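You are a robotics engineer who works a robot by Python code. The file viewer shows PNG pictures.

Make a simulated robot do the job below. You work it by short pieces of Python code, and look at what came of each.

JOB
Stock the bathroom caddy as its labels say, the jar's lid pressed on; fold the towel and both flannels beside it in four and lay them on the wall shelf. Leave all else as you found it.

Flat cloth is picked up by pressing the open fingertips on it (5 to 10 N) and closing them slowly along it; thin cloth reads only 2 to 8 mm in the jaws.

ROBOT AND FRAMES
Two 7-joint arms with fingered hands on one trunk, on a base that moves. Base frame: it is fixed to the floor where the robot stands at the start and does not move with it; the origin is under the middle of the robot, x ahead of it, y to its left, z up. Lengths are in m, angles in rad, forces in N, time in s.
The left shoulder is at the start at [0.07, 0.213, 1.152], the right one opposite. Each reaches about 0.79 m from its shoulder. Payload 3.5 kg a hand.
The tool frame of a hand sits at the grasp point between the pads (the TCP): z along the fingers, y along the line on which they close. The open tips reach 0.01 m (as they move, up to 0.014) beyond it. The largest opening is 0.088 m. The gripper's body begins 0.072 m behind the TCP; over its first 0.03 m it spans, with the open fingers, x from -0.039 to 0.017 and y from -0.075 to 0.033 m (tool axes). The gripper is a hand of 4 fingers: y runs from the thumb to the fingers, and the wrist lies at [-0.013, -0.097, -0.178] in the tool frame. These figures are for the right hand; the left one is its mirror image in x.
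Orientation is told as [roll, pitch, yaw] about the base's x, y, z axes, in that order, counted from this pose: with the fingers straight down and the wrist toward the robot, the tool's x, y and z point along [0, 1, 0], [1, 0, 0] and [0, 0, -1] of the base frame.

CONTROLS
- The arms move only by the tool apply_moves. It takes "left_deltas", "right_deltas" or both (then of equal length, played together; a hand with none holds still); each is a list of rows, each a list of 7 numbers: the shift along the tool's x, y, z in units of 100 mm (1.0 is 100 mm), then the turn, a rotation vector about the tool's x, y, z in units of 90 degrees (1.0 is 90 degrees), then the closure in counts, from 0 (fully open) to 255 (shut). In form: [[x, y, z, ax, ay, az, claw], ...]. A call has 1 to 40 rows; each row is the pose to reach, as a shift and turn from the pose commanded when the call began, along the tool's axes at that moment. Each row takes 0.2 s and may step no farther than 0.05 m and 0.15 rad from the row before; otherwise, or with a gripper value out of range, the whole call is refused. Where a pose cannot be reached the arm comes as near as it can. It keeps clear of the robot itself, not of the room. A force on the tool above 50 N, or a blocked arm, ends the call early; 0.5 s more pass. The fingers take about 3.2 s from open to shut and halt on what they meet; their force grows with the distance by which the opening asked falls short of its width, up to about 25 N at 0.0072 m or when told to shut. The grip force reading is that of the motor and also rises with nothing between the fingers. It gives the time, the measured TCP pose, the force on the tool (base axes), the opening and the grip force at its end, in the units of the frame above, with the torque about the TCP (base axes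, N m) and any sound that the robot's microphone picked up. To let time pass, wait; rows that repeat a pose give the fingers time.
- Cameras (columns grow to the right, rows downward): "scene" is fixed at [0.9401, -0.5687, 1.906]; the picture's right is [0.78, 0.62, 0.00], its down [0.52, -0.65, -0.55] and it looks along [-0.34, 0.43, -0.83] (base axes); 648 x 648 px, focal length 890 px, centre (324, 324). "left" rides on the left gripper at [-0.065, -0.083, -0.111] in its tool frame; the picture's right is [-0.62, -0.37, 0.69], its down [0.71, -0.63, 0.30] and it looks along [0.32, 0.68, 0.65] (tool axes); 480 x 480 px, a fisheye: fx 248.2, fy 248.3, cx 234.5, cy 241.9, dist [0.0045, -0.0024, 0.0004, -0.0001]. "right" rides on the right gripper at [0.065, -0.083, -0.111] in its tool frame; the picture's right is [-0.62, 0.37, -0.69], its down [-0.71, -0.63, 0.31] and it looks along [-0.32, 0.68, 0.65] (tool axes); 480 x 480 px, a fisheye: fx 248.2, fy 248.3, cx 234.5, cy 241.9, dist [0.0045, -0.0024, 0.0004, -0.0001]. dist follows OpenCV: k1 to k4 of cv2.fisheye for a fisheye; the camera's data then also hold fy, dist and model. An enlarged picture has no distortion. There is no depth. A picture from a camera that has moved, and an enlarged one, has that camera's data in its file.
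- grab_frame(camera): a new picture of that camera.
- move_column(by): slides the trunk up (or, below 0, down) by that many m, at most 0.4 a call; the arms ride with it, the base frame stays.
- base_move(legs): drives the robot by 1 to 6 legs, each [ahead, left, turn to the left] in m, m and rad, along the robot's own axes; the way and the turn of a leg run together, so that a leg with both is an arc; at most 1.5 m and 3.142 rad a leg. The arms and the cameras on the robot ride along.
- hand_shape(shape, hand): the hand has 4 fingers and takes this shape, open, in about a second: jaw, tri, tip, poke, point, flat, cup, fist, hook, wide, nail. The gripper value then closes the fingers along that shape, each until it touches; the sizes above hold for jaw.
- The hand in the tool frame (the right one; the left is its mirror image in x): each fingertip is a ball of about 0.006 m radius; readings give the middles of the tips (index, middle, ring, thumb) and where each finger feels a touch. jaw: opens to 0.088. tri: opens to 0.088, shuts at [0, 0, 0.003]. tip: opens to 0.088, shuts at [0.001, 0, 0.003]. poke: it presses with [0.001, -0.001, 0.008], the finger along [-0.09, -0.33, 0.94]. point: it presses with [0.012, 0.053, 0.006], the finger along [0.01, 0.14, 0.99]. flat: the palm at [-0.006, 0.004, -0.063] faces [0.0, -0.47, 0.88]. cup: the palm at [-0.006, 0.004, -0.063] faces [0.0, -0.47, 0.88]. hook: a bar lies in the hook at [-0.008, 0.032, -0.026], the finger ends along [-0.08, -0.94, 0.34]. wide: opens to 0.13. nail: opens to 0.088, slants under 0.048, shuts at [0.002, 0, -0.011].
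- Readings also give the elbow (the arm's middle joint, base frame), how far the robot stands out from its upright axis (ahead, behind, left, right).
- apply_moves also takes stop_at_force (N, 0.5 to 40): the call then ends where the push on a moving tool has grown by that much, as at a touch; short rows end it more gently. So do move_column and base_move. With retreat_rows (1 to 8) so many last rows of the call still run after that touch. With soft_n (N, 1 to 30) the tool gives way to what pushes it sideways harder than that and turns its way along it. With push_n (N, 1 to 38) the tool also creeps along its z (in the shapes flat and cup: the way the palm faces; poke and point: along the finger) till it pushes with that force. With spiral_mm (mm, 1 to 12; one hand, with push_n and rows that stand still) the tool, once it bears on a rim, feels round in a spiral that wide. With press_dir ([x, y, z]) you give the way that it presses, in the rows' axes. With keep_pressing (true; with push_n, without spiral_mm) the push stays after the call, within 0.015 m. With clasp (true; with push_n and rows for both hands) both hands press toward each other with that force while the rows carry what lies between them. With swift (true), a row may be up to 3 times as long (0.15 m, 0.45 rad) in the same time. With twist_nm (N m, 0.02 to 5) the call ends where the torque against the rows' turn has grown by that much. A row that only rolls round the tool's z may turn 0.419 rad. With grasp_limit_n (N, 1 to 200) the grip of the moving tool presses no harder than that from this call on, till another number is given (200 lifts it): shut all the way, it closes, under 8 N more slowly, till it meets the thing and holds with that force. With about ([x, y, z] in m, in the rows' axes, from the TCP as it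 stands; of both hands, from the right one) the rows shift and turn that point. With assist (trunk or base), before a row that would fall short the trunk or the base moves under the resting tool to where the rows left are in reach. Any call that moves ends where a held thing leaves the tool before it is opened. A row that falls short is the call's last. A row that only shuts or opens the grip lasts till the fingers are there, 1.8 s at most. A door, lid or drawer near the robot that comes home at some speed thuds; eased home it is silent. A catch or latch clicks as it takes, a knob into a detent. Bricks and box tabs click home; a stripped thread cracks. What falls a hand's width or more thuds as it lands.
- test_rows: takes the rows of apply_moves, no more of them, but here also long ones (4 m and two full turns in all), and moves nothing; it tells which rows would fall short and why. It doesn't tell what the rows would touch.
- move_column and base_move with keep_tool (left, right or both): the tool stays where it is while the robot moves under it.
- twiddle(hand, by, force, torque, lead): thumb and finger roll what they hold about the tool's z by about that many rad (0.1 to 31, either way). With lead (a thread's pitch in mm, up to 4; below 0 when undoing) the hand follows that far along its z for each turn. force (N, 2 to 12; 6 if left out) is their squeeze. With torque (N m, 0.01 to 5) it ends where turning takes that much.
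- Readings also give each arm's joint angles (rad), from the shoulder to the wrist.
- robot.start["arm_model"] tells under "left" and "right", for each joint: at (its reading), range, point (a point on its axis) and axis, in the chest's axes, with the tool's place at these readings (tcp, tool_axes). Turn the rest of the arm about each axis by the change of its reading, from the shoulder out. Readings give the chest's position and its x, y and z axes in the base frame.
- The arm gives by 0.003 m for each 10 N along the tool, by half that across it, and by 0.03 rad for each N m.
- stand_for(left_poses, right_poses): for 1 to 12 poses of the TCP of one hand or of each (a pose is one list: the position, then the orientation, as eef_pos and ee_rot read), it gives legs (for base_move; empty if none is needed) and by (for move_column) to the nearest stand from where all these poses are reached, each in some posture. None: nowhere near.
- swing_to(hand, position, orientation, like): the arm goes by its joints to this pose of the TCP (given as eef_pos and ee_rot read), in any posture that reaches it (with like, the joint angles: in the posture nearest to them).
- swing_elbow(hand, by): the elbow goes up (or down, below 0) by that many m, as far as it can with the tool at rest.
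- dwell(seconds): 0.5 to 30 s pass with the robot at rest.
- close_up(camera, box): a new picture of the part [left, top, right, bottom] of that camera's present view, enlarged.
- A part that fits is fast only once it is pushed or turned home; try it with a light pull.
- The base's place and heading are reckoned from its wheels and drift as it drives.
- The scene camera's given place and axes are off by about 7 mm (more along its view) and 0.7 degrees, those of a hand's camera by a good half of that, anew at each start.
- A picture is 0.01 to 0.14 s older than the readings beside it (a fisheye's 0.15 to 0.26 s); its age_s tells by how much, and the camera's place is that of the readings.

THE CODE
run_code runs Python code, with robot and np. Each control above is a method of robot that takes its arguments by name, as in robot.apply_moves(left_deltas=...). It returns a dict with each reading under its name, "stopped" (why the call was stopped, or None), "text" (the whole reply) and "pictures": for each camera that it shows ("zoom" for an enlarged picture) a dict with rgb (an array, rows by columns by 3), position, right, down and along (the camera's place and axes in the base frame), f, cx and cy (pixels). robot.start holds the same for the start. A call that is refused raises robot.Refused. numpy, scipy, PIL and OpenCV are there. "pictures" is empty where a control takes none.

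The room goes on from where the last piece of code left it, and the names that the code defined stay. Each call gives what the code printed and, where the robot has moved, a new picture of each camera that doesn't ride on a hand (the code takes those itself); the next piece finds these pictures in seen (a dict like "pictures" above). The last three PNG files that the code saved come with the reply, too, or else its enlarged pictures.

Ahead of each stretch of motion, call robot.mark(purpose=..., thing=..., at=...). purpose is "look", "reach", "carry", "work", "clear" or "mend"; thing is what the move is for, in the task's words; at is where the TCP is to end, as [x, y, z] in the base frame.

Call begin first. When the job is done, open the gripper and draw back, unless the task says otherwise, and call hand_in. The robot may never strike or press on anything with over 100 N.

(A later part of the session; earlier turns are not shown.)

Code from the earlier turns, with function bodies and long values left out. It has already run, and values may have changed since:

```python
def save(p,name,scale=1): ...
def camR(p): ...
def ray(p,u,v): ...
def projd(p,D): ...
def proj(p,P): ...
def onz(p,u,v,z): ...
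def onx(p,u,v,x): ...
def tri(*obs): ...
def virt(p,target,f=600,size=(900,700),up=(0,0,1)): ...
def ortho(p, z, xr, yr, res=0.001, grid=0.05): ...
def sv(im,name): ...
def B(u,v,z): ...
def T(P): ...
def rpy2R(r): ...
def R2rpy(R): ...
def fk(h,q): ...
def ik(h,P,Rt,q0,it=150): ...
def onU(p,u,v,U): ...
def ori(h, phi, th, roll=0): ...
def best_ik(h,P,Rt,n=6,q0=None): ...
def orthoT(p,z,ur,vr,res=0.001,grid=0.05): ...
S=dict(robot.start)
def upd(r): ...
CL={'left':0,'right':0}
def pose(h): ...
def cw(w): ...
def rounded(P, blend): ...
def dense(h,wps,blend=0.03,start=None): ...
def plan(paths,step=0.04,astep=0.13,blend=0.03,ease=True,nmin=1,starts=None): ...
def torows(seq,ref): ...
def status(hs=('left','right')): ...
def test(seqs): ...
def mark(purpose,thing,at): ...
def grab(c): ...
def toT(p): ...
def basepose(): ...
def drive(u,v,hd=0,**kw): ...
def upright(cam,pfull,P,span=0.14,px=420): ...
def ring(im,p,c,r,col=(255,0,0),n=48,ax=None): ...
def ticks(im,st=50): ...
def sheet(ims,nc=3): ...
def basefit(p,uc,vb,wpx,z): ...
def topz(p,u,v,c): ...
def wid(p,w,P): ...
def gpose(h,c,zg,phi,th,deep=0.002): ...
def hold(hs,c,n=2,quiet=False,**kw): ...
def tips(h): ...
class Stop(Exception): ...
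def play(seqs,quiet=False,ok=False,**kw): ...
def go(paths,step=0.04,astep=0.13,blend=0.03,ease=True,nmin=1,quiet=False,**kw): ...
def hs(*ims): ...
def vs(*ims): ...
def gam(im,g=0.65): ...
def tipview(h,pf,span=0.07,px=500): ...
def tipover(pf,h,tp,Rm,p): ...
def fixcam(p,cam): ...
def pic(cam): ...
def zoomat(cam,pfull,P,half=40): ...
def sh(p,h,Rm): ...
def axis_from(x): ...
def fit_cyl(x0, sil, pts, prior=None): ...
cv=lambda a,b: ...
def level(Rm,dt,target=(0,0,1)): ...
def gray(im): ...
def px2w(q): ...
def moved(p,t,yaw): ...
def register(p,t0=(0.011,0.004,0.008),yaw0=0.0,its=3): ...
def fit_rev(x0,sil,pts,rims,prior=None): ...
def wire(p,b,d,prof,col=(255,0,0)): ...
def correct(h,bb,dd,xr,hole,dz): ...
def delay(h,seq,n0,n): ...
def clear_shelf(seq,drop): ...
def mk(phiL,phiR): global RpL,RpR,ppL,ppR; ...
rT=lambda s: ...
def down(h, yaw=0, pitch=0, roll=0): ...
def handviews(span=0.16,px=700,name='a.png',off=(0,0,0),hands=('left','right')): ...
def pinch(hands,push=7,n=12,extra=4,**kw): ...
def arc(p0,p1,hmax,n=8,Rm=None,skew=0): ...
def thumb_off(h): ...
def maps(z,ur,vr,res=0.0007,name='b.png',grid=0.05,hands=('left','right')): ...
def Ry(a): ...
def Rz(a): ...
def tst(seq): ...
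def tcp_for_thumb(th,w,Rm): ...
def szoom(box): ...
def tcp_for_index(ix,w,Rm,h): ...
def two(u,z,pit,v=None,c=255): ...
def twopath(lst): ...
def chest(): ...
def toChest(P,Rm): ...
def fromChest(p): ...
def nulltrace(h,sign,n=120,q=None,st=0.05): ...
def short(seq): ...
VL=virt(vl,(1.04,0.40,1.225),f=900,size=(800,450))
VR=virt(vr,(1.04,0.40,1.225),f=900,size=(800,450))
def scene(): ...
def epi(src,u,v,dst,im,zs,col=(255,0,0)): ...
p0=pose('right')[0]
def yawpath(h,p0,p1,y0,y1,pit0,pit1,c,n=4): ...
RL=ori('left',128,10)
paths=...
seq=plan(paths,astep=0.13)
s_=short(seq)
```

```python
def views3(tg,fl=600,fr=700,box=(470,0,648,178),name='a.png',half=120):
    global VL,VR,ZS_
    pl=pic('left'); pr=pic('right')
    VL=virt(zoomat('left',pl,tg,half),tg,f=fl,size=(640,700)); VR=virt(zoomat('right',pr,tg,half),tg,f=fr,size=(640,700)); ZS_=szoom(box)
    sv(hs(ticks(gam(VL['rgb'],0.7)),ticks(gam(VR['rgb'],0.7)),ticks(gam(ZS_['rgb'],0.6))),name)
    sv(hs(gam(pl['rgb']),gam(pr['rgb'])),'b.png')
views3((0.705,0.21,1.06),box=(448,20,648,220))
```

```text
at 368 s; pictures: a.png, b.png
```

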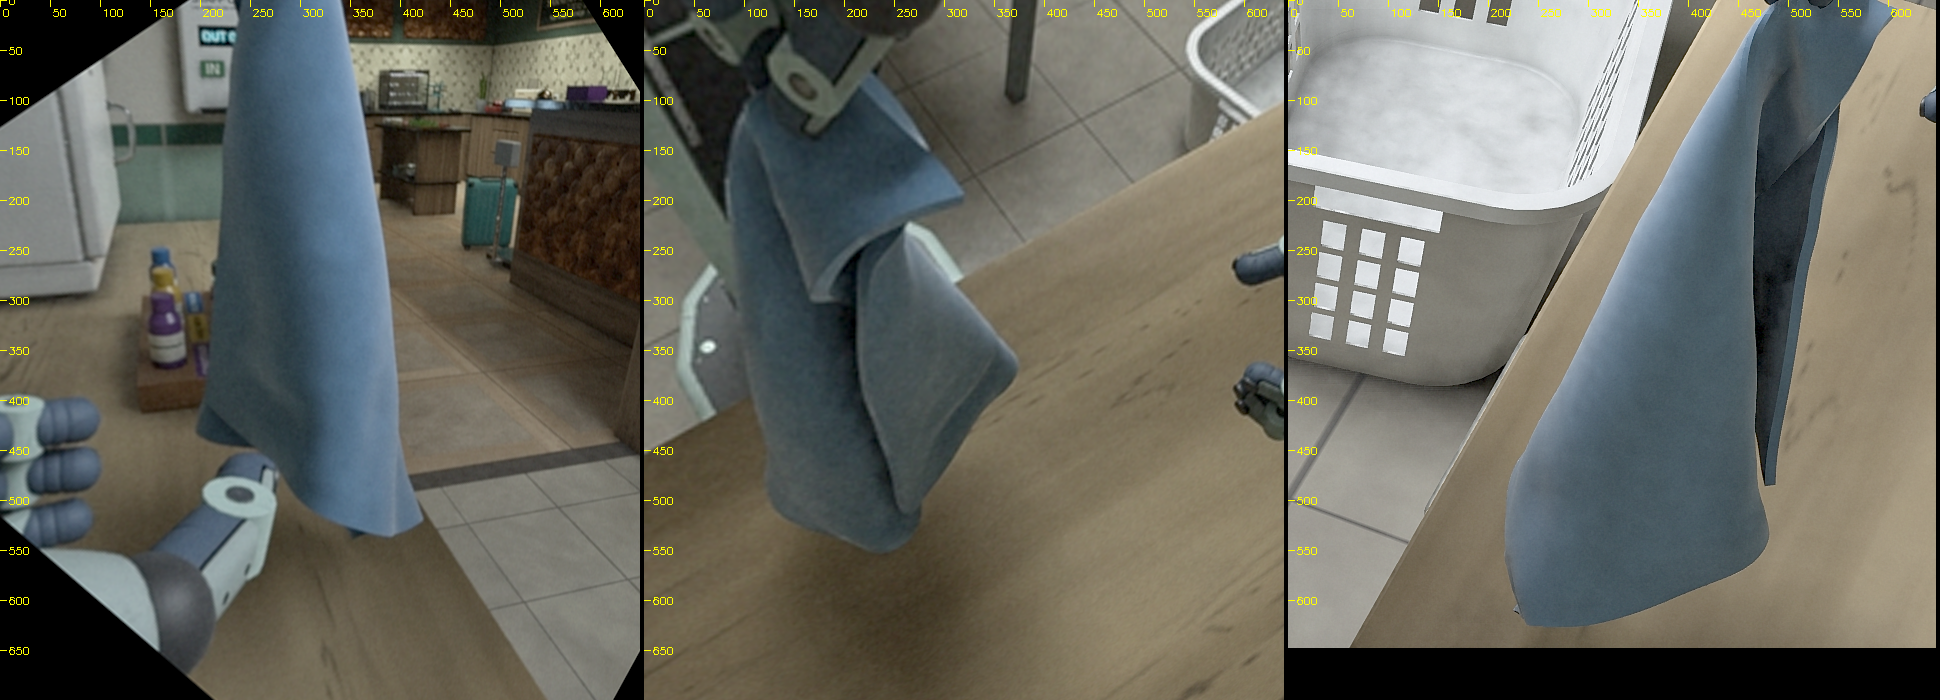

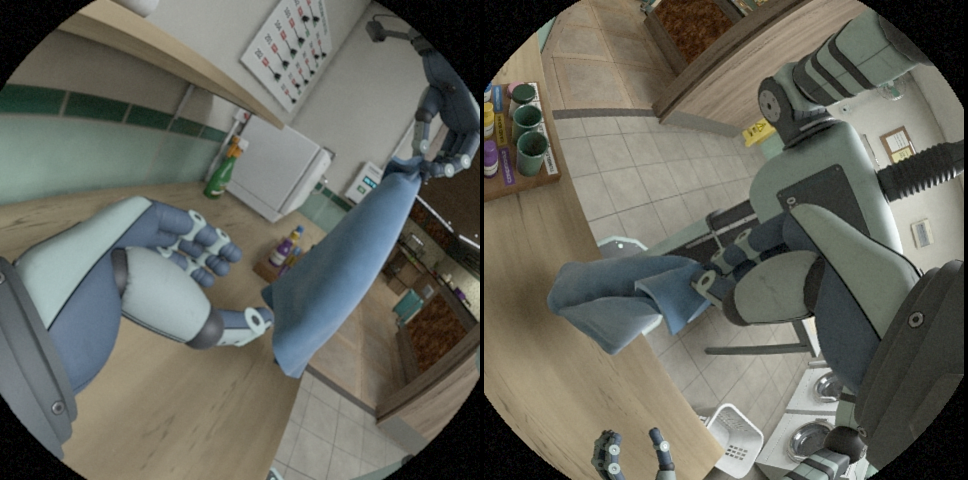

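```python
print('D',tri((VL,213,405),(VR,261,512),(ZS_,482,483)))
def curve3(src,pts,dst,poly,zs=np.arange(0.95,1.25,0.001)):
    poly=np.array(poly,float); dn=np.concatenate([np.linspace(poly[i],poly[i+1],60) for i in range(len(poly)-1)]); out=[]
    for u,v in pts:
        P=np.array([onz(src,u,v,z_) for z_ in zs]); q=proj(dst,P); d=np.linalg.norm(q[:,None]-dn[None],axis=2).min(1); i=d.argmin(); out.append(P[i]); print((u,v),P[i],round(d[i],1))
    return np.array(out)
edgeR=[(217,255),(214,310),(220,380),(238,450),(258,510)]
E=curve3(ZS_,[(547,110),(535,200),(515,300),(497,400),(482,483)],VR,edgeR)
print('flap bulge',tri((VL,300,490),(VR,372,368)),tri((VL,420,522),(VR,372,368)))
print('roll tip', tri((VL,198,436),(ZS_,480,540)))
print('C',tri((VL,353,537),(ZS_,228,611)))
print(tips('left'),tips('right'))
```

```text
D (array([0.7446, 0.156 , 1.0143]), [0.0056, 0.0045, 0.0045])
(547, 110) [0.7172 0.1704 1.191 ] 1.6
(535, 200) [0.7246 0.1619 1.158 ] 1.2
(515, 300) [0.7302 0.1575 1.114 ] 0.3
(497, 400) [0.737  0.1534 1.067 ] 1.3
(482, 483) [0.7427 0.1515 1.024 ] 0.9
flap bulge (array([0.7166, 0.2369, 1.0099]), [0.0046, 0.0046]) (array([0.6884, 0.2482, 0.9881]), [0.0177, 0.0177])
roll tip (array([0.754 , 0.1532, 0.9913]), [0.0041, 0.0041])
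C (array([0.6613, 0.1495, 0.8984]), [0.0051, 0.0051])
[[0.7908 0.2983 1.0899]
 [0.7917 0.2996 1.0755]
 [0.7958 0.3019 1.0614]
 [0.7531 0.3291 1.0842]] [[0.6882 0.1755 1.2317]
 [0.697  0.1897 1.2355]
 [0.6895 0.202  1.235 ]
 [0.7006 0.1735 1.2368]]
at 368 s; pictures: none, as the robot has not moved
```

```python
p0=pose('right')[0]
paths={'right':[(p0+[0.005,0,0.02],down('right',185,0),255)]+yawpath('right',p0+[0.005,0,0.025],(0.76,0.37,1.265),185,30,0,5,255,5),
       'left':[((0.80,0.42,1.10),ori('left',110,20),cw(0.04)),((0.76,0.56,1.10),ori('left',90,35),cw(0.04)),((0.72,0.58,1.10),ori('left',75,40),cw(0.04))]}
sr=plan({'right':paths['right']},astep=0.13)['right']; sl=plan({'left':paths['left']})['left']
n=len(sr); seq={'right':sr,'left':delay('left',sl,0,n)}; s_=short(seq); print(s_,n,len(sl))
mark('work','blue flannel',(0.76,0.37,1.265))
if s_=='OK':
    play(seq)
```

```text
OK 25 11
left joints allow a turn about the tool's z of: [3.665, -1.047]|right joints allow a turn about the tool's z of: [0.349, -1.571]
right p [0.7599 0.3691 1.2648] z [ 0.08  0.05 -1.  ] y [0.86 0.5  0.09] w 0.0019 gf 24.9 F [ 0.4 -0.6 -0.3] q [ 2.36 -0.1   1.39  1.38  1.05 -0.18 -0.44]
left p [0.7209 0.5798 1.1004] z [ 0.2  -0.74 -0.65] y [0.97 0.26 0.  ] w 0.0397 gf 0.0 F [ 3.5 -1.4  2.9] q [ 1.3   1.8   1.7   2.02  0.41 -0.26 -0.64]
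at 374 s; pictures: scene
```

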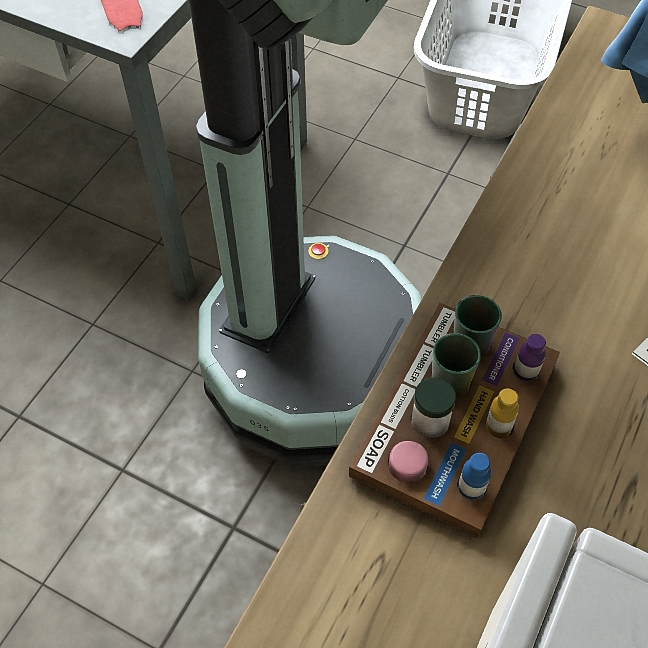

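```python
views3((0.76,0.37,1.08),box=(498,0,648,150)); status()
```

```text
left p [0.7209 0.5798 1.1004] z [ 0.2  -0.74 -0.65] y [0.97 0.26 0.  ] w 0.0397 gf 0.0 F [ 3.5 -1.4  2.9] q [ 1.3   1.8   1.7   2.02  0.41 -0.26 -0.64]
right p [0.7599 0.3691 1.2648] z [ 0.08  0.05 -1.  ] y [0.86 0.5  0.09] w 0.0019 gf 24.9 F [ 0.4 -0.6 -0.3] q [ 2.36 -0.1   1.39  1.38  1.05 -0.18 -0.44]
at 377 s; pictures: a.png, b.png
```

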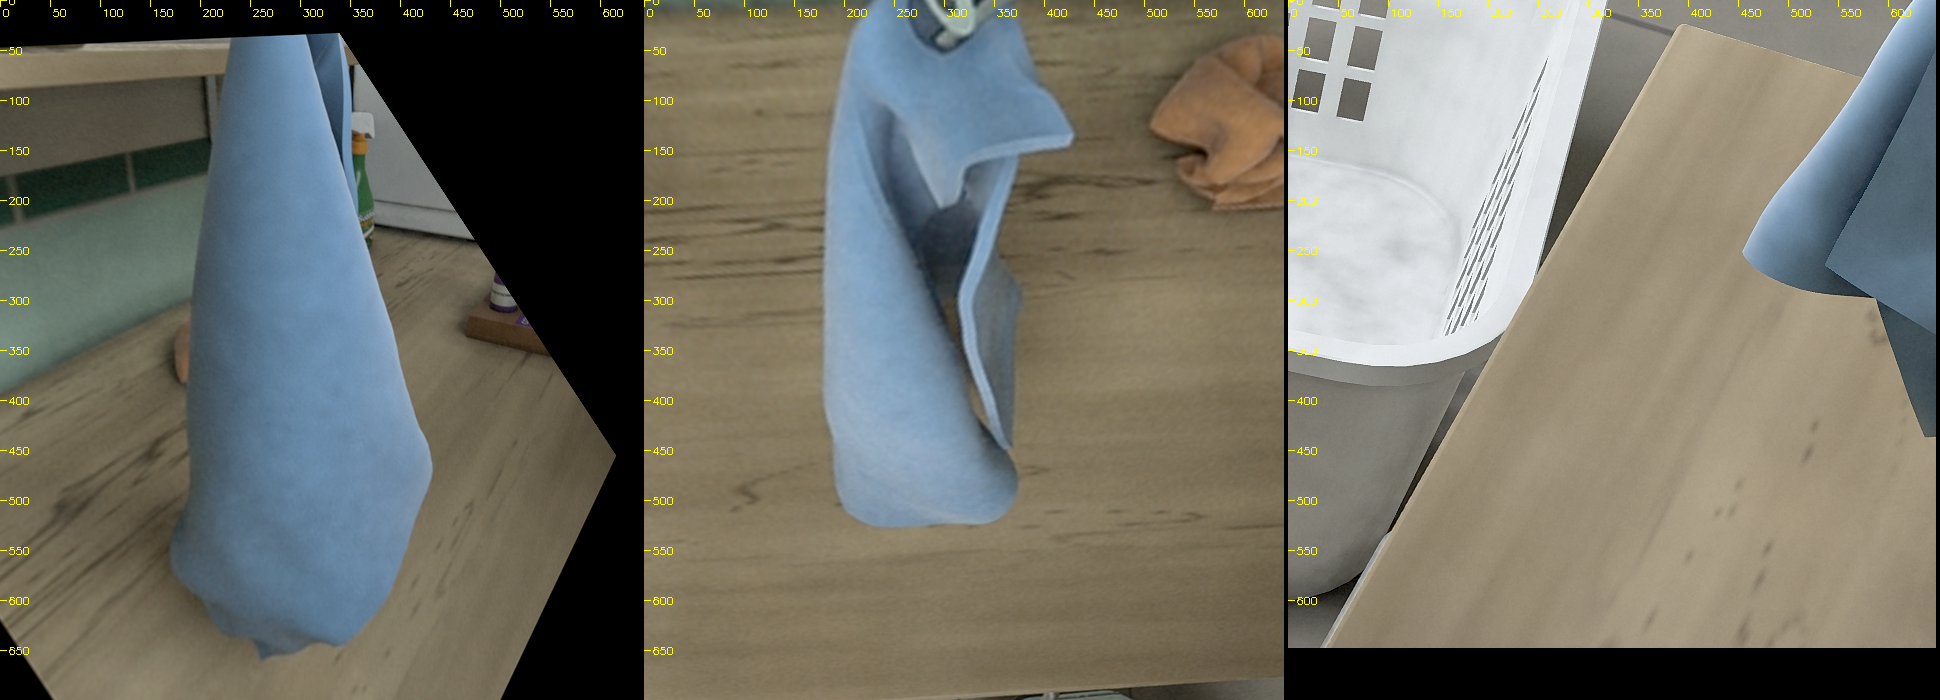

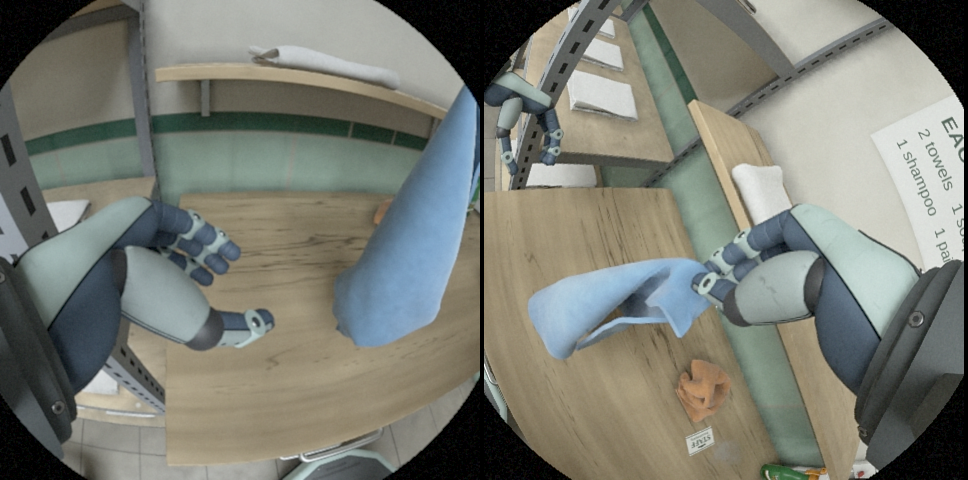

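```python
h='right'
wp=[((0.737,0.385,1.25),down(h,-8,5),255),((0.742,0.365,1.222),down(h,-10,5),255),((0.757,0.31,1.185),down(h,-10,5),255),((0.776,0.24,1.11),down(h,-10,5),255),((0.795,0.17,1.02),down(h,-10,5),255),((0.812,0.105,0.94),down(h,-10,5),255)]
seq=plan({h:wp},step=0.022,astep=0.09,blend=0.02); s_=short(seq); print(s_,len(seq[h]))
mark('work','blue flannel',wp[-1][0])
if s_=='OK':
    play(seq)
    zb=szoom([468,70,648,290]); pl=pic('left'); pr=pic('right'); sv(hs(gam(pl['rgb']),gam(pr['rgb'])),'b.png'); sv(gam(zb['rgb'],0.6),'c.png')
    sv(hs(gam(ortho(pl,0.897,(0.58,0.92),(0.05,0.50),0.0007,0.05),0.6),gam(ortho(zb,0.897,(0.58,0.92),(0.05,0.50),0.0007,0.05),0.6)),'a.png')
```

```text
right hand would fall short: row 5.. (row 5..: the arm would meet the robot's body /29 29
at 380 s; pictures: scene
```

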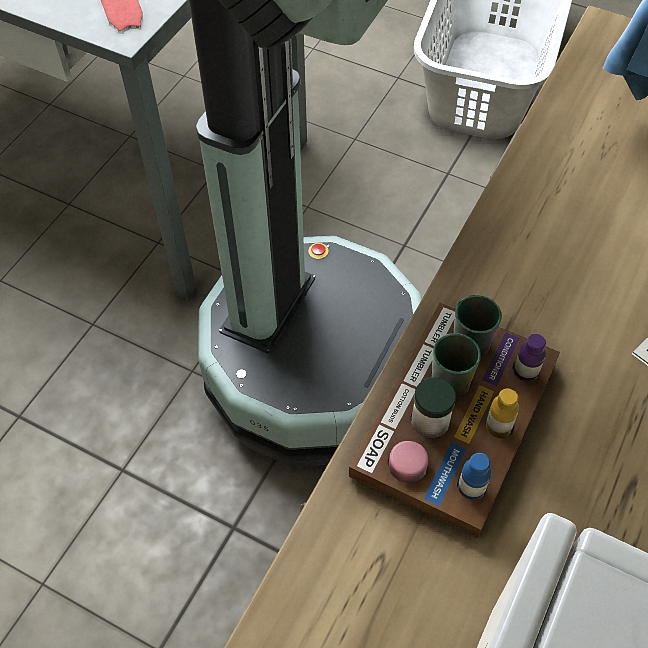

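```python
def laypath(st,az,yaw,L=0.285,z0=1.235,z1=0.94):
    d=np.array([np.cos(np.radians(az)),np.sin(np.radians(az)),0]); st=np.array([*st,0.])
    return [(st+[0,0,z0+0.015],down(h,yaw+3,5),255)]+[(st+d*L*a_+[0,0,z1+(z0-z1)*b_],down(h,yaw,5),255) for a_,b_ in ((0.07,0.955),(0.27,0.83),(0.52,0.58),(0.77,0.27),(1,0))]
ok=None
for st,az,yaw in (((0.735,0.36),-67,-2),((0.73,0.35),-62,3),((0.72,0.35),-57,8),((0.71,0.35),-52,13),((0.70,0.35),-47,18)):
    wp=laypath(st,az,yaw); seq=plan({h:wp},step=0.022,astep=0.09,blend=0.02); s_=short(seq); print(st,az,yaw,wp[-1][0],s_)
    if s_=='OK' and ok is None: ok=(wp,seq)
if ok:
    wp,seq=ok; mark('work','blue flannel',wp[-1][0])
    play(seq)
    zb=szoom([468,70,648,290]); pl=pic('left'); pr=pic('right'); sv(hs(gam(pl['rgb']),gam(pr['rgb'])),'b.png'); sv(gam(zb['rgb'],0.6),'c.png')
    sv(hs(gam(ortho(pl,0.897,(0.58,0.92),(0.05,0.50),0.0007,0.05),0.6),gam(ortho(zb,0.897,(0.58,0.92),(0.05,0.50),0.0007,0.05),0.6)),'a.png')
```

```text
(0.735, 0.36) -67 -2 [0.8464 0.0977 0.94  ] right hand would fall short: row 6.. (row 6..: the arm would meet the robot's body /27
(0.73, 0.35) -62 3 [0.8638 0.0984 0.94  ] OK
(0.72, 0.35) -57 8 [0.8752 0.111  0.94  ] OK
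(0.71, 0.35) -52 13 [0.8855 0.1254 0.94  ] OK
(0.7, 0.35) -47 18 [0.8944 0.1416 0.94  ] OK
right joints allow a turn about the tool's z of: [1.396, -2.094]
right p [0.8633 0.0979 0.9398] z [ 0.09  0.   -1.  ] y [0.99 0.06 0.09] w 0.0019 gf 25.3 F [ 0.4 -0.3 -0.3] q [ 1.88  0.27  0.64  1.62  0.49  0.44 -0.34]
at 385 s; pictures: scene, b.png, c.png, a.png
```

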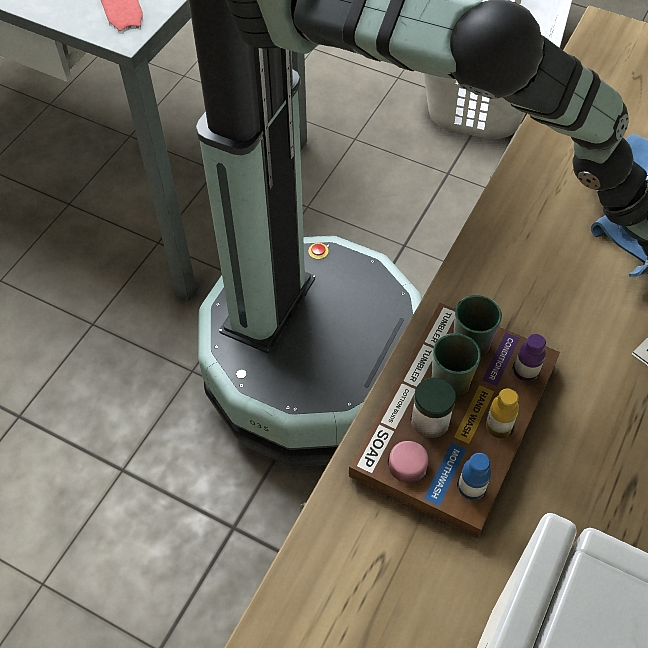

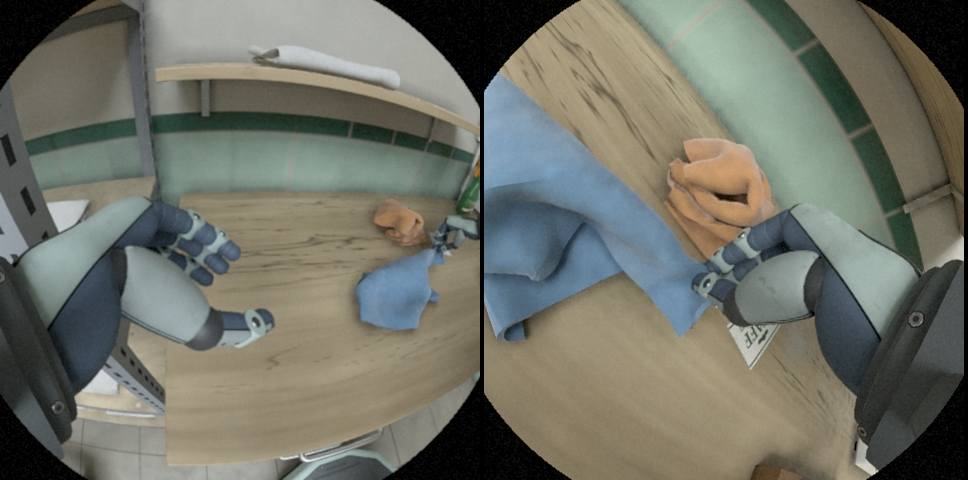

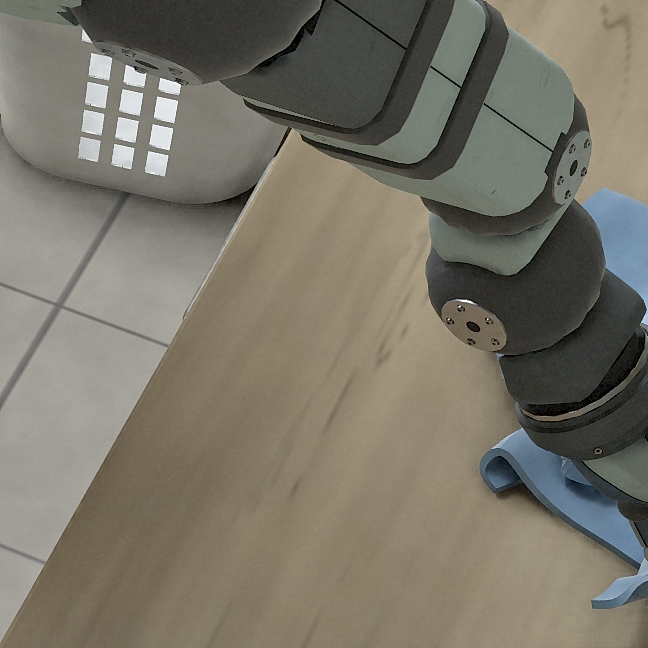

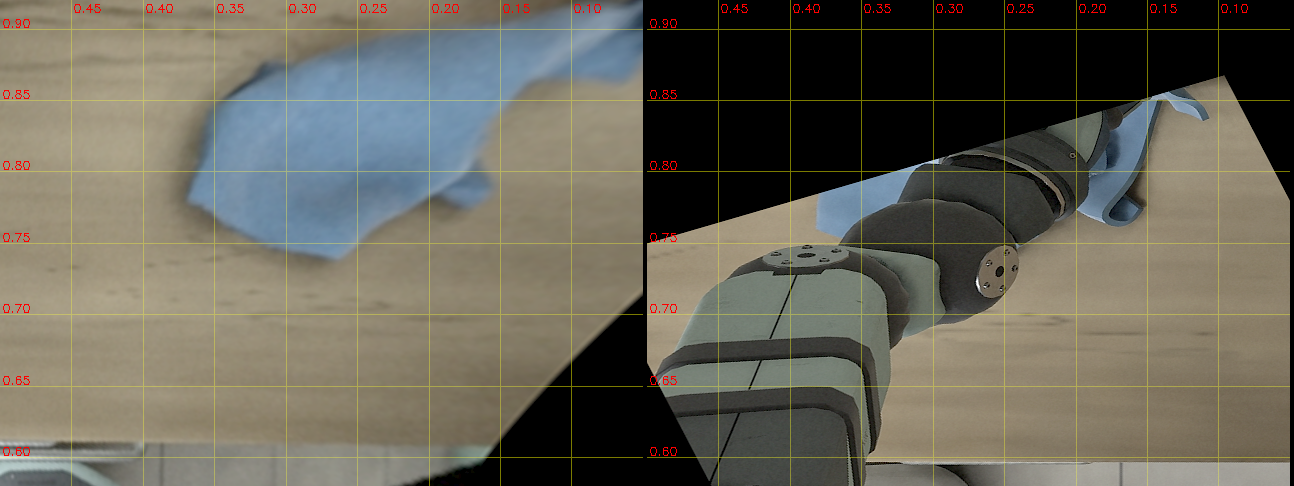

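```python
pr=pic('right'); pl=pic('left')
tg=(0.81,0.19,0.90); VR=virt(zoomat('right',pr,tg,150),tg,f=600,size=(900,700))
tg2=(0.82,0.24,0.90); VL=virt(zoomat('left',pl,tg2,62),tg2,f=1500,size=(900,700))
sv(hs(ticks(gam(VL['rgb'],0.8)),ticks(gam(VR['rgb'],0.8))),'a.png')
zb=szoom([570,185,648,290]); sv(gam(zb['rgb'],0.6),'c.png')
```

```text
at 385 s; pictures: a.png, c.png
```

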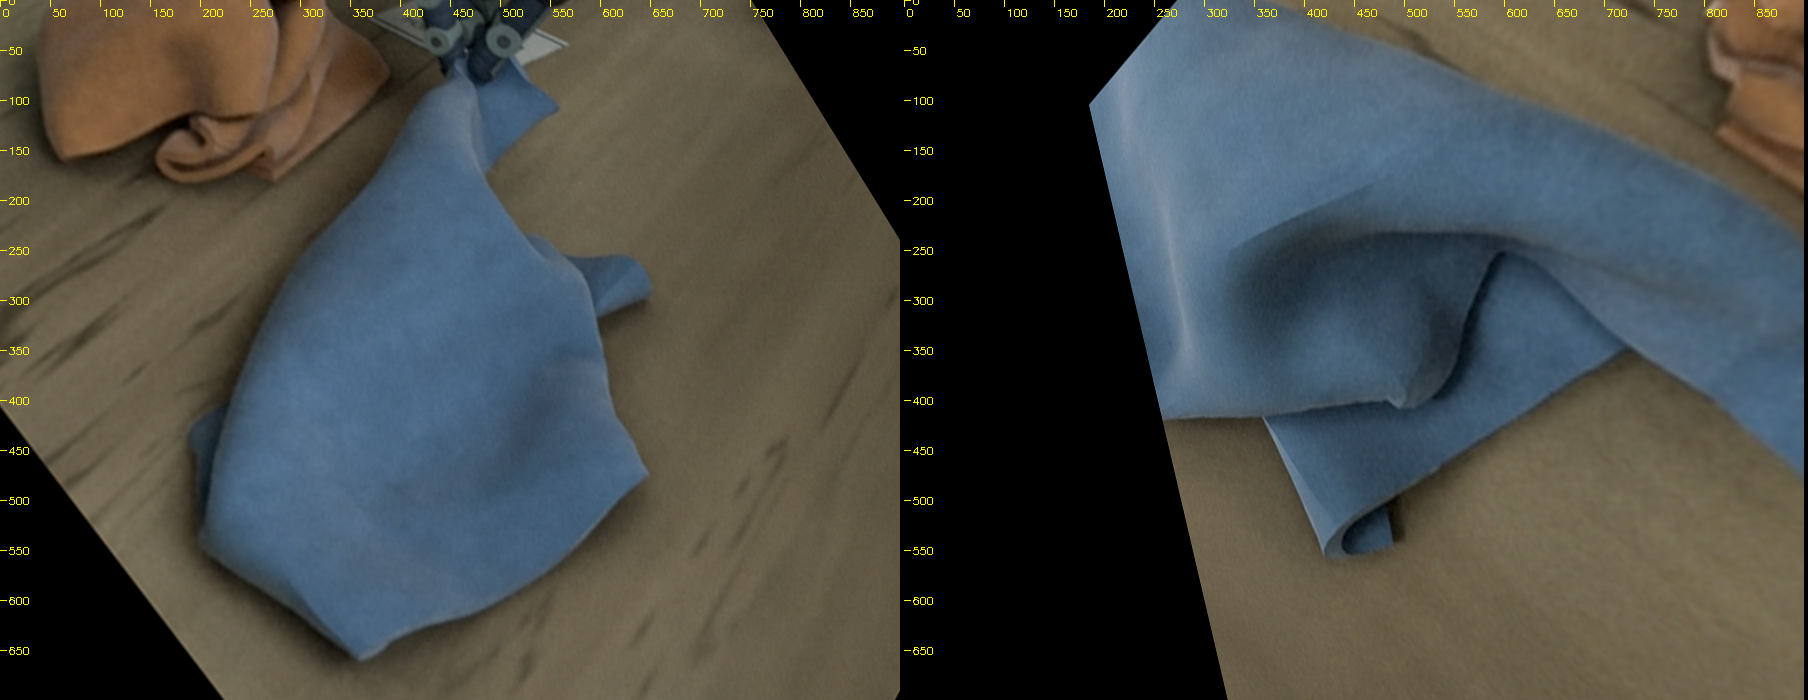

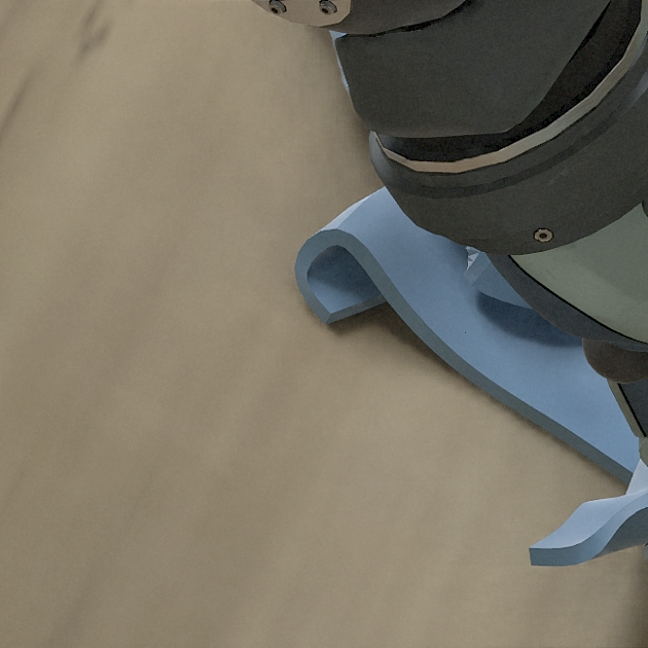

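```python
h='left'
wp=[((0.72,0.42,1.06),down(h,-25,0,0),cw(0.04)),((0.735,0.30,0.99),down(h,-20),cw(0.04))]
seq=plan({h:wp}); s_=short(seq); print(s_)
mark('reach','blue flannel',(0.755,0.265,0.905))
if s_=='OK':
    play(seq)
    pl=pic('left'); tg=(0.79,0.25,0.90); zl=zoomat('left',pl,tg,140); VL=virt(zl,tg,f=650,size=(1000,750)); sv(ticks(gam(VL['rgb'],0.75)),'a.png')
    sv(gam(ortho(zl,0.90,(0.66,0.92),(0.08,0.42),0.0004,0.05),0.65),'b.png')
```

```text
OK
left joints allow a turn about the tool's z of: [3.142, -2.094]
left p [0.7353 0.2985 0.9912] z [-0.   -0.01 -1.  ] y [ 0.94 -0.34 -0.  ] w 0.0397 gf 0.1 F [0.4 0.1 0.7] q [ 1.48  0.65  1.58  2.1   1.22  0.65 -0.6 ]
at 388 s; pictures: scene, a.png, b.png
```

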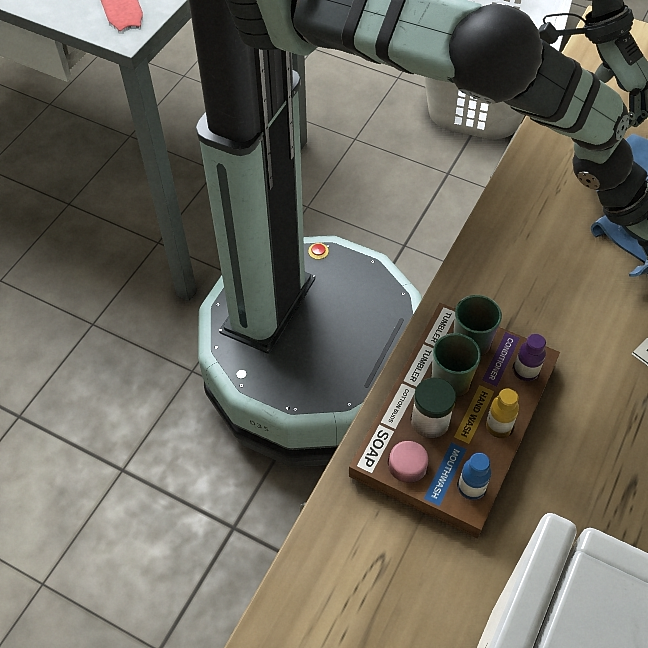

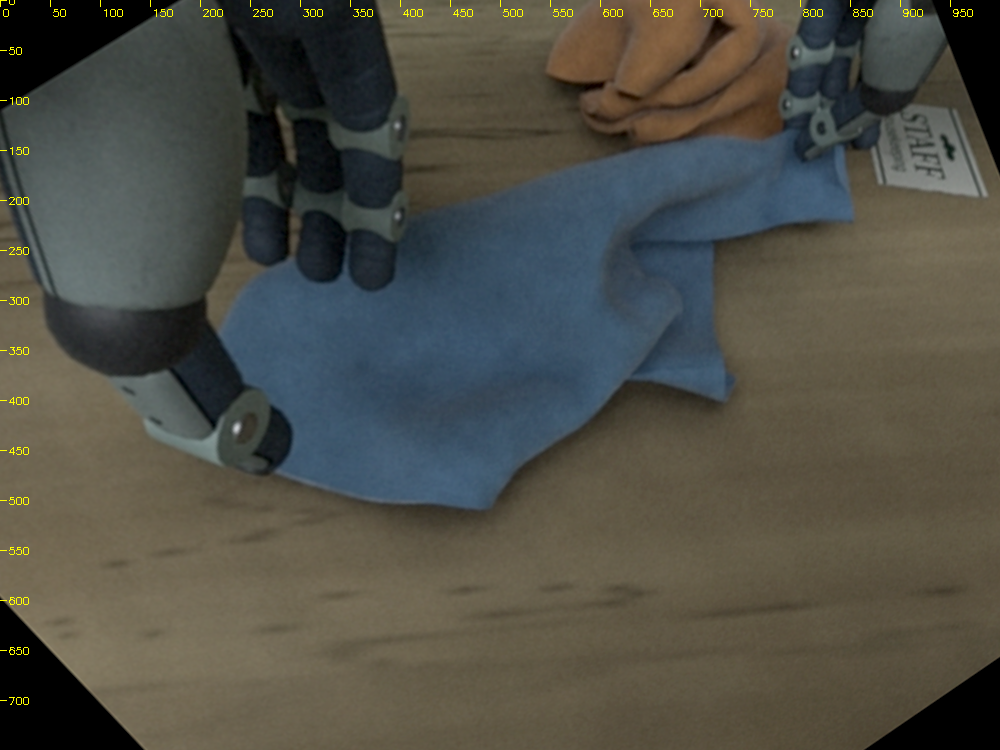

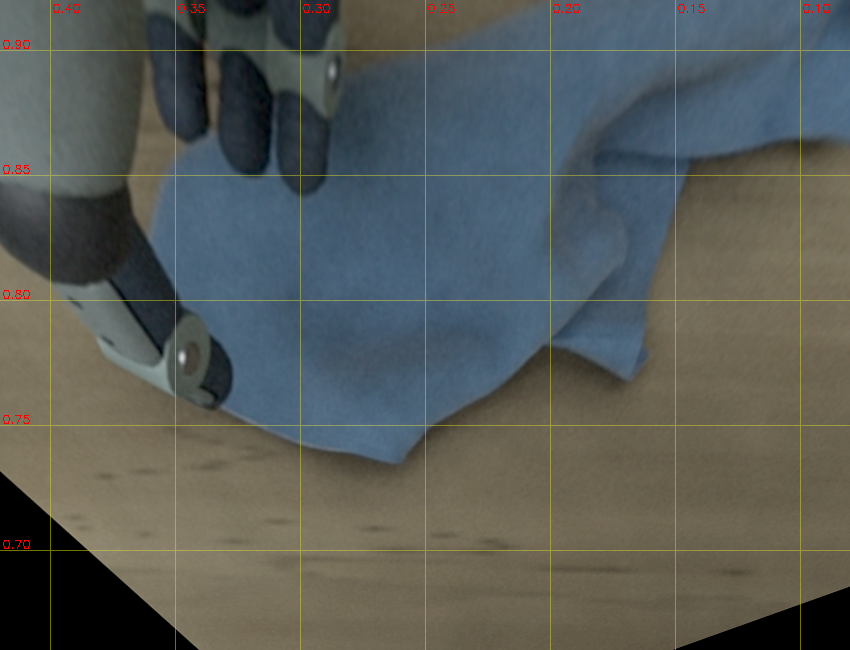

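```python
h='left'; Rl=down(h,-20)
mark('work','blue flannel',(0.85,0.357,0.908))
seq=plan({h:[((0.80,0.30,0.96),Rl,cw(0.04)),((0.81,0.30,0.916),Rl,cw(0.04))]},step=0.02); s_=short(seq); print(s_)
if s_=='OK':
    play(seq); r=hold(h,CL[h],8,push_n=3.5)
    pl=pic('left'); tg=(0.79,0.25,0.90); sv(hs(gam(pl['rgb']),gam(pic('right')['rgb'])),'a.png')
```

```text
OK
left joints allow a turn about the tool's z of: [2.269, -1.571]
left p [0.81   0.3005 0.9172] z [ 0.  0. -1.] y [ 0.94 -0.34  0.  ] w 0.0397 gf 0.1 F [0.7 0.2 0.8] q [ 1.32  0.59  1.51  1.7   0.82  0.62 -1.06]
left p [0.8102 0.3008 0.9121] z [ 0.  0. -1.] y [ 0.94 -0.34  0.  ] w 0.0397 gf 0.0 F [1.2 0.4 2.2] q [ 1.32  0.59  1.5   1.69  0.8   0.62 -1.08]
at 392 s; pictures: scene, a.png
```

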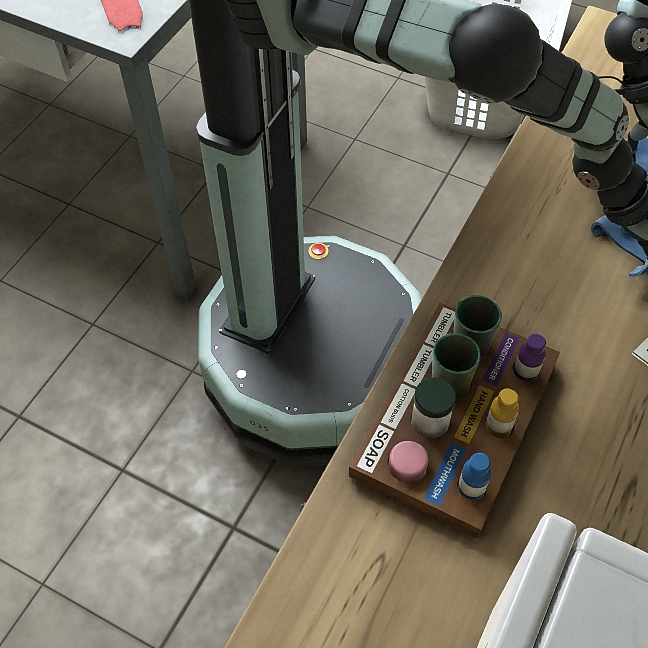

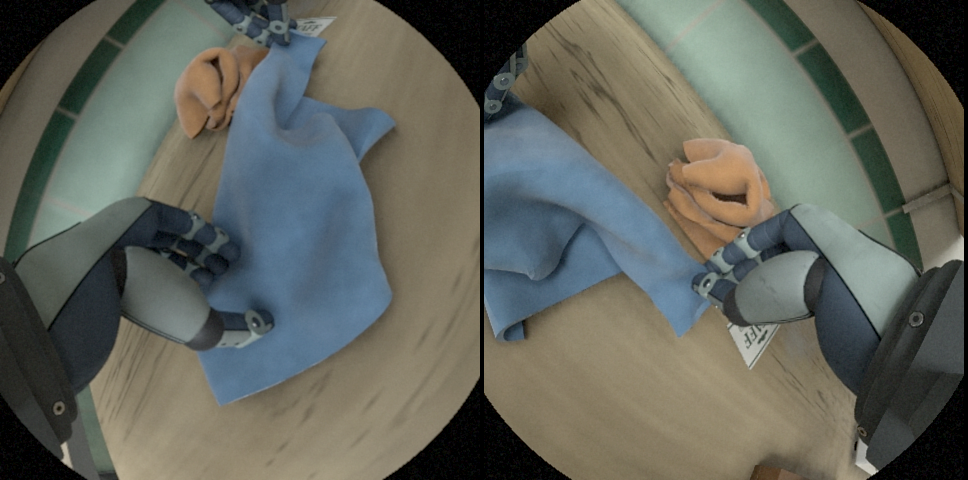

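```python
pl=pic('left'); pr=pic('right')
z1=robot.close_up(camera='left',box=[180,230,420,440])['pictures']['zoom']; z1=fixcam(z1,'left')
z2=fixcam(robot.close_up(camera='left',box=[220,40,420,260])['pictures']['zoom'],'left')
tg=(0.78,0.32,0.90); V1=virt(z1,tg,f=520,size=(800,600)); tg=(0.81,0.19,0.90); V2=virt(z2,tg,f=800,size=(800,600))
sv(hs(ticks(gam(V1['rgb'],0.7)),ticks(gam(V2['rgb'],0.7))),'a.png')
sv(gam(ortho(pl,0.90,(0.68,0.94),(0.08,0.42),0.0004,0.05),0.65),'b.png')
print(tips('left'))
```

```text
[[0.8326 0.2877 0.9089]
 [0.8376 0.3008 0.9083]
 [0.8423 0.3139 0.9106]
 [0.7859 0.3092 0.9103]]
at 392 s; pictures: a.png, b.png
```

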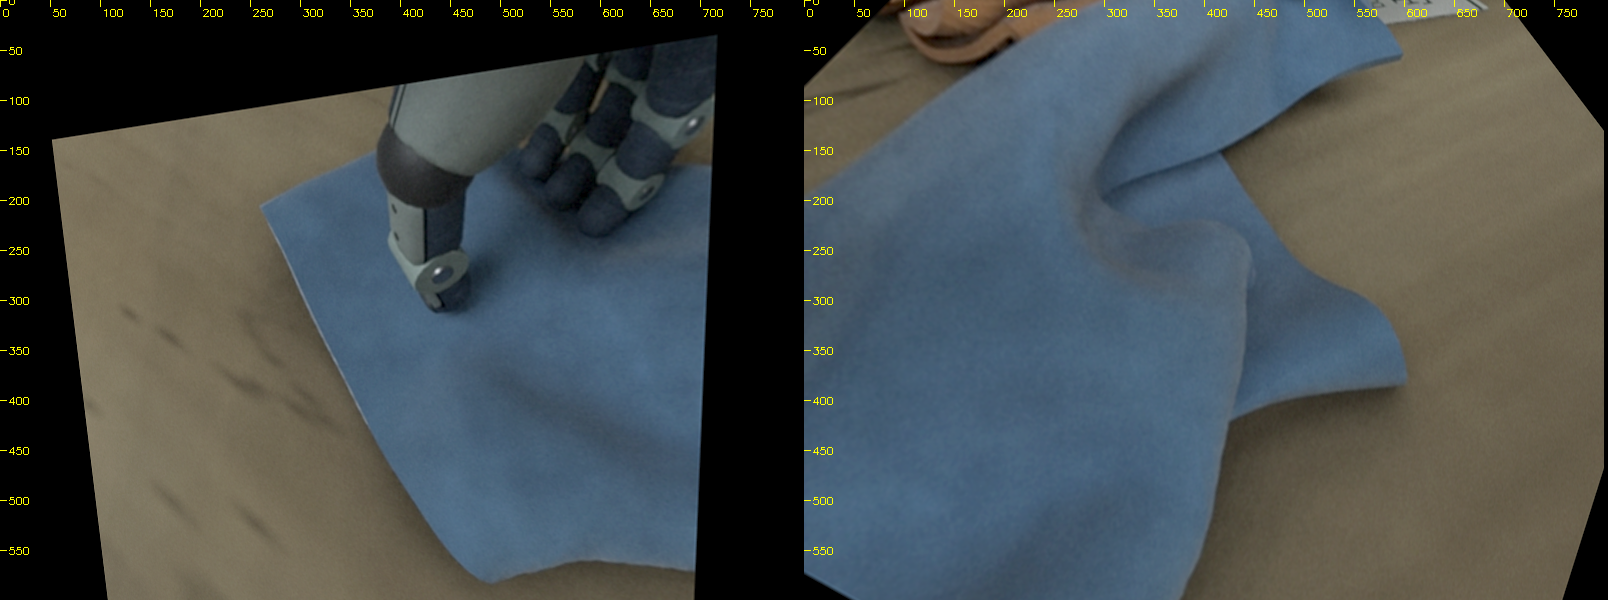

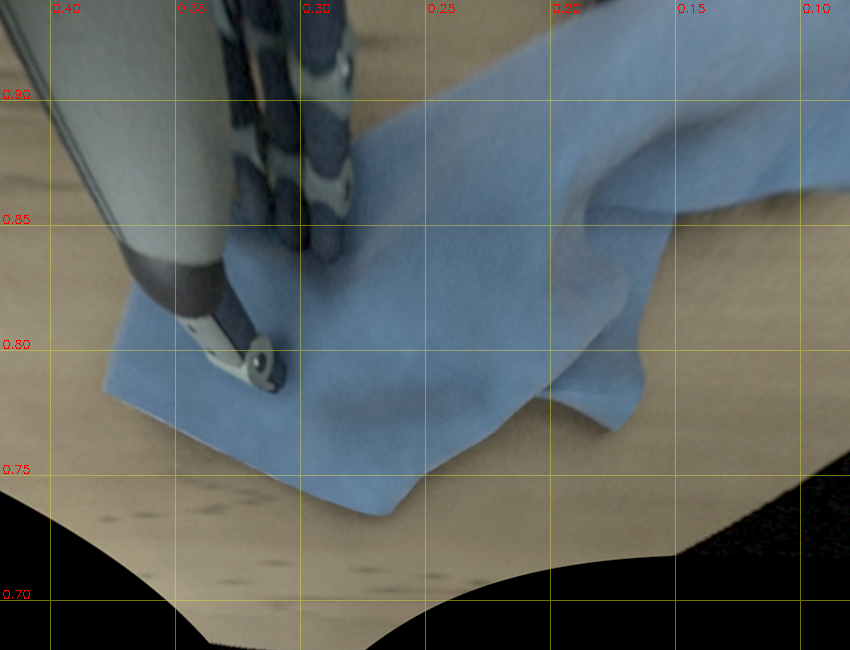

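```python
h='left'; Rl=down(h,-42); p0=pose(h)[0]
tc=np.array([0.806,0.345,0.909])
mark('reach','blue flannel',tc)
seq=plan({h:[(p0+[0,0.004,0.022],down(h,-25),cw(0.04)),(tc+[0,0,0.025],Rl,cw(0.04)),(tc,Rl,cw(0.04))]},step=0.015,blend=0.012); s_=short(seq); print(s_)
if s_=='OK':
    play(seq); r=hold(h,CL[h],7,push_n=6); print(tips(h))
    handviews(0.18,600,'a.png',hands=('left',))
```

```text
OK
left joints allow a turn about the tool's z of: [2.094, -2.269]
left p [0.8057 0.3449 0.9092] z [-0.  0. -1.] y [ 0.74 -0.67 -0.  ] w 0.04 gf 0.1 F [ 0.6 -0.4  1.9] q [ 1.33  0.76  1.46  1.65  0.65  0.25 -1.57]
left p [0.8063 0.3447 0.9065] z [ 0. -0. -1.] y [ 0.74 -0.67  0.  ] w 0.039 gf 0.1 F [0.8 0.4 5.9] q [ 1.32  0.76  1.46  1.65  0.63  0.25 -1.58]
[[0.8226 0.323  0.9028]
 [0.8321 0.3337 0.904 ]
 [0.8431 0.3438 0.9065]
 [0.787  0.3617 0.9047]]
at 396 s; pictures: scene, a.png
```

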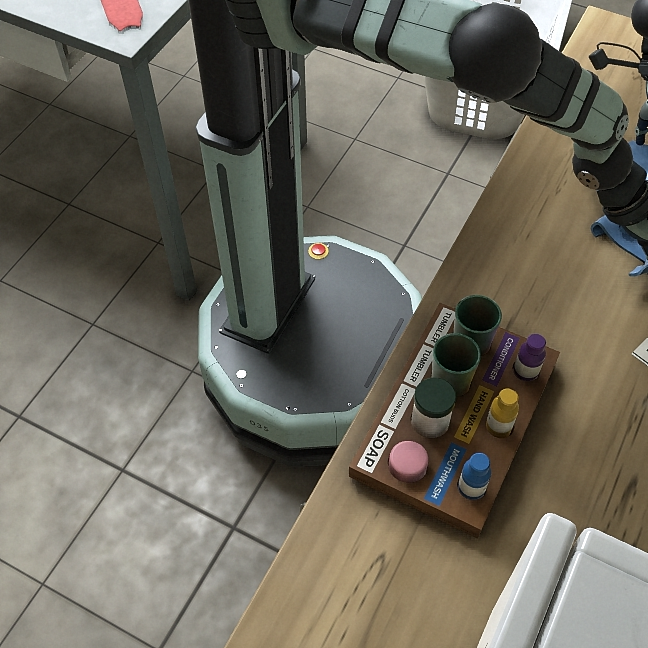

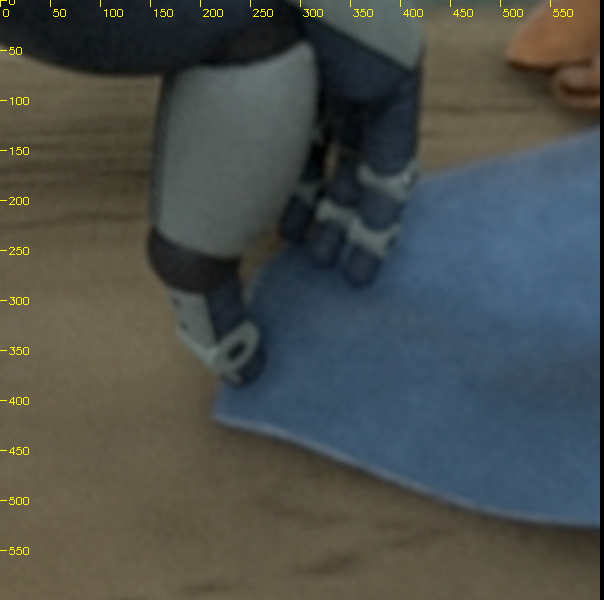

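```python
Rl=down(h,-42,5.5); p0,R0_=pose(h); ix=tips(h)[0]; pn=ix-Rl@(R0_.T@(ix-p0))
go({h:[(pn+[0,0,-0.001],Rl,CL[h])]},ease=False,nmin=2)
r=hold(h,CL[h],3,push_n=7); print(tips(h))
pinch(['left'],push=7,n=9)
handviews(0.18,600,'a.png',hands=('left',))
```

```text
left joints allow a turn about the tool's z of: [3.316, -1.222]
left p [0.8058 0.3451 0.9044] z [ 0.07 -0.06 -1.  ] y [ 0.74 -0.66  0.09] w 0.0403 gf 0.0 F [0.8 0.7 8. ] q [ 1.28  0.82  1.45  1.69  0.5   0.26 -1.65]
left p [0.8061 0.3447 0.9052] z [ 0.07 -0.06 -1.  ] y [ 0.74 -0.67  0.09] w 0.0397 gf 0.0 F [1.  0.2 6.6] q [ 1.28  0.82  1.45  1.69  0.5   0.26 -1.64]
[[0.8226 0.3226 0.9039]
 [0.832  0.3337 0.905 ]
 [0.841  0.345  0.9079]
 [0.7868 0.3623 0.9005]]
left [[-0.0023, 0.0112, 0.0019], [0.0109, 0.01, 0.0021], [0.0235, 0.0068, 0.0012], [-0.0008, -0.0021, -0.0003]] None
None
left p [0.8071 0.3437 0.9035] z [ 0.07 -0.06 -1.  ] y [ 0.74 -0.67  0.09] w 0.007 gf 25.1 F [ 1.8 -0.7  8.2] q [ 1.28  0.81  1.45  1.68  0.49  0.26 -1.65]
at 403 s; pictures: scene, a.png
```

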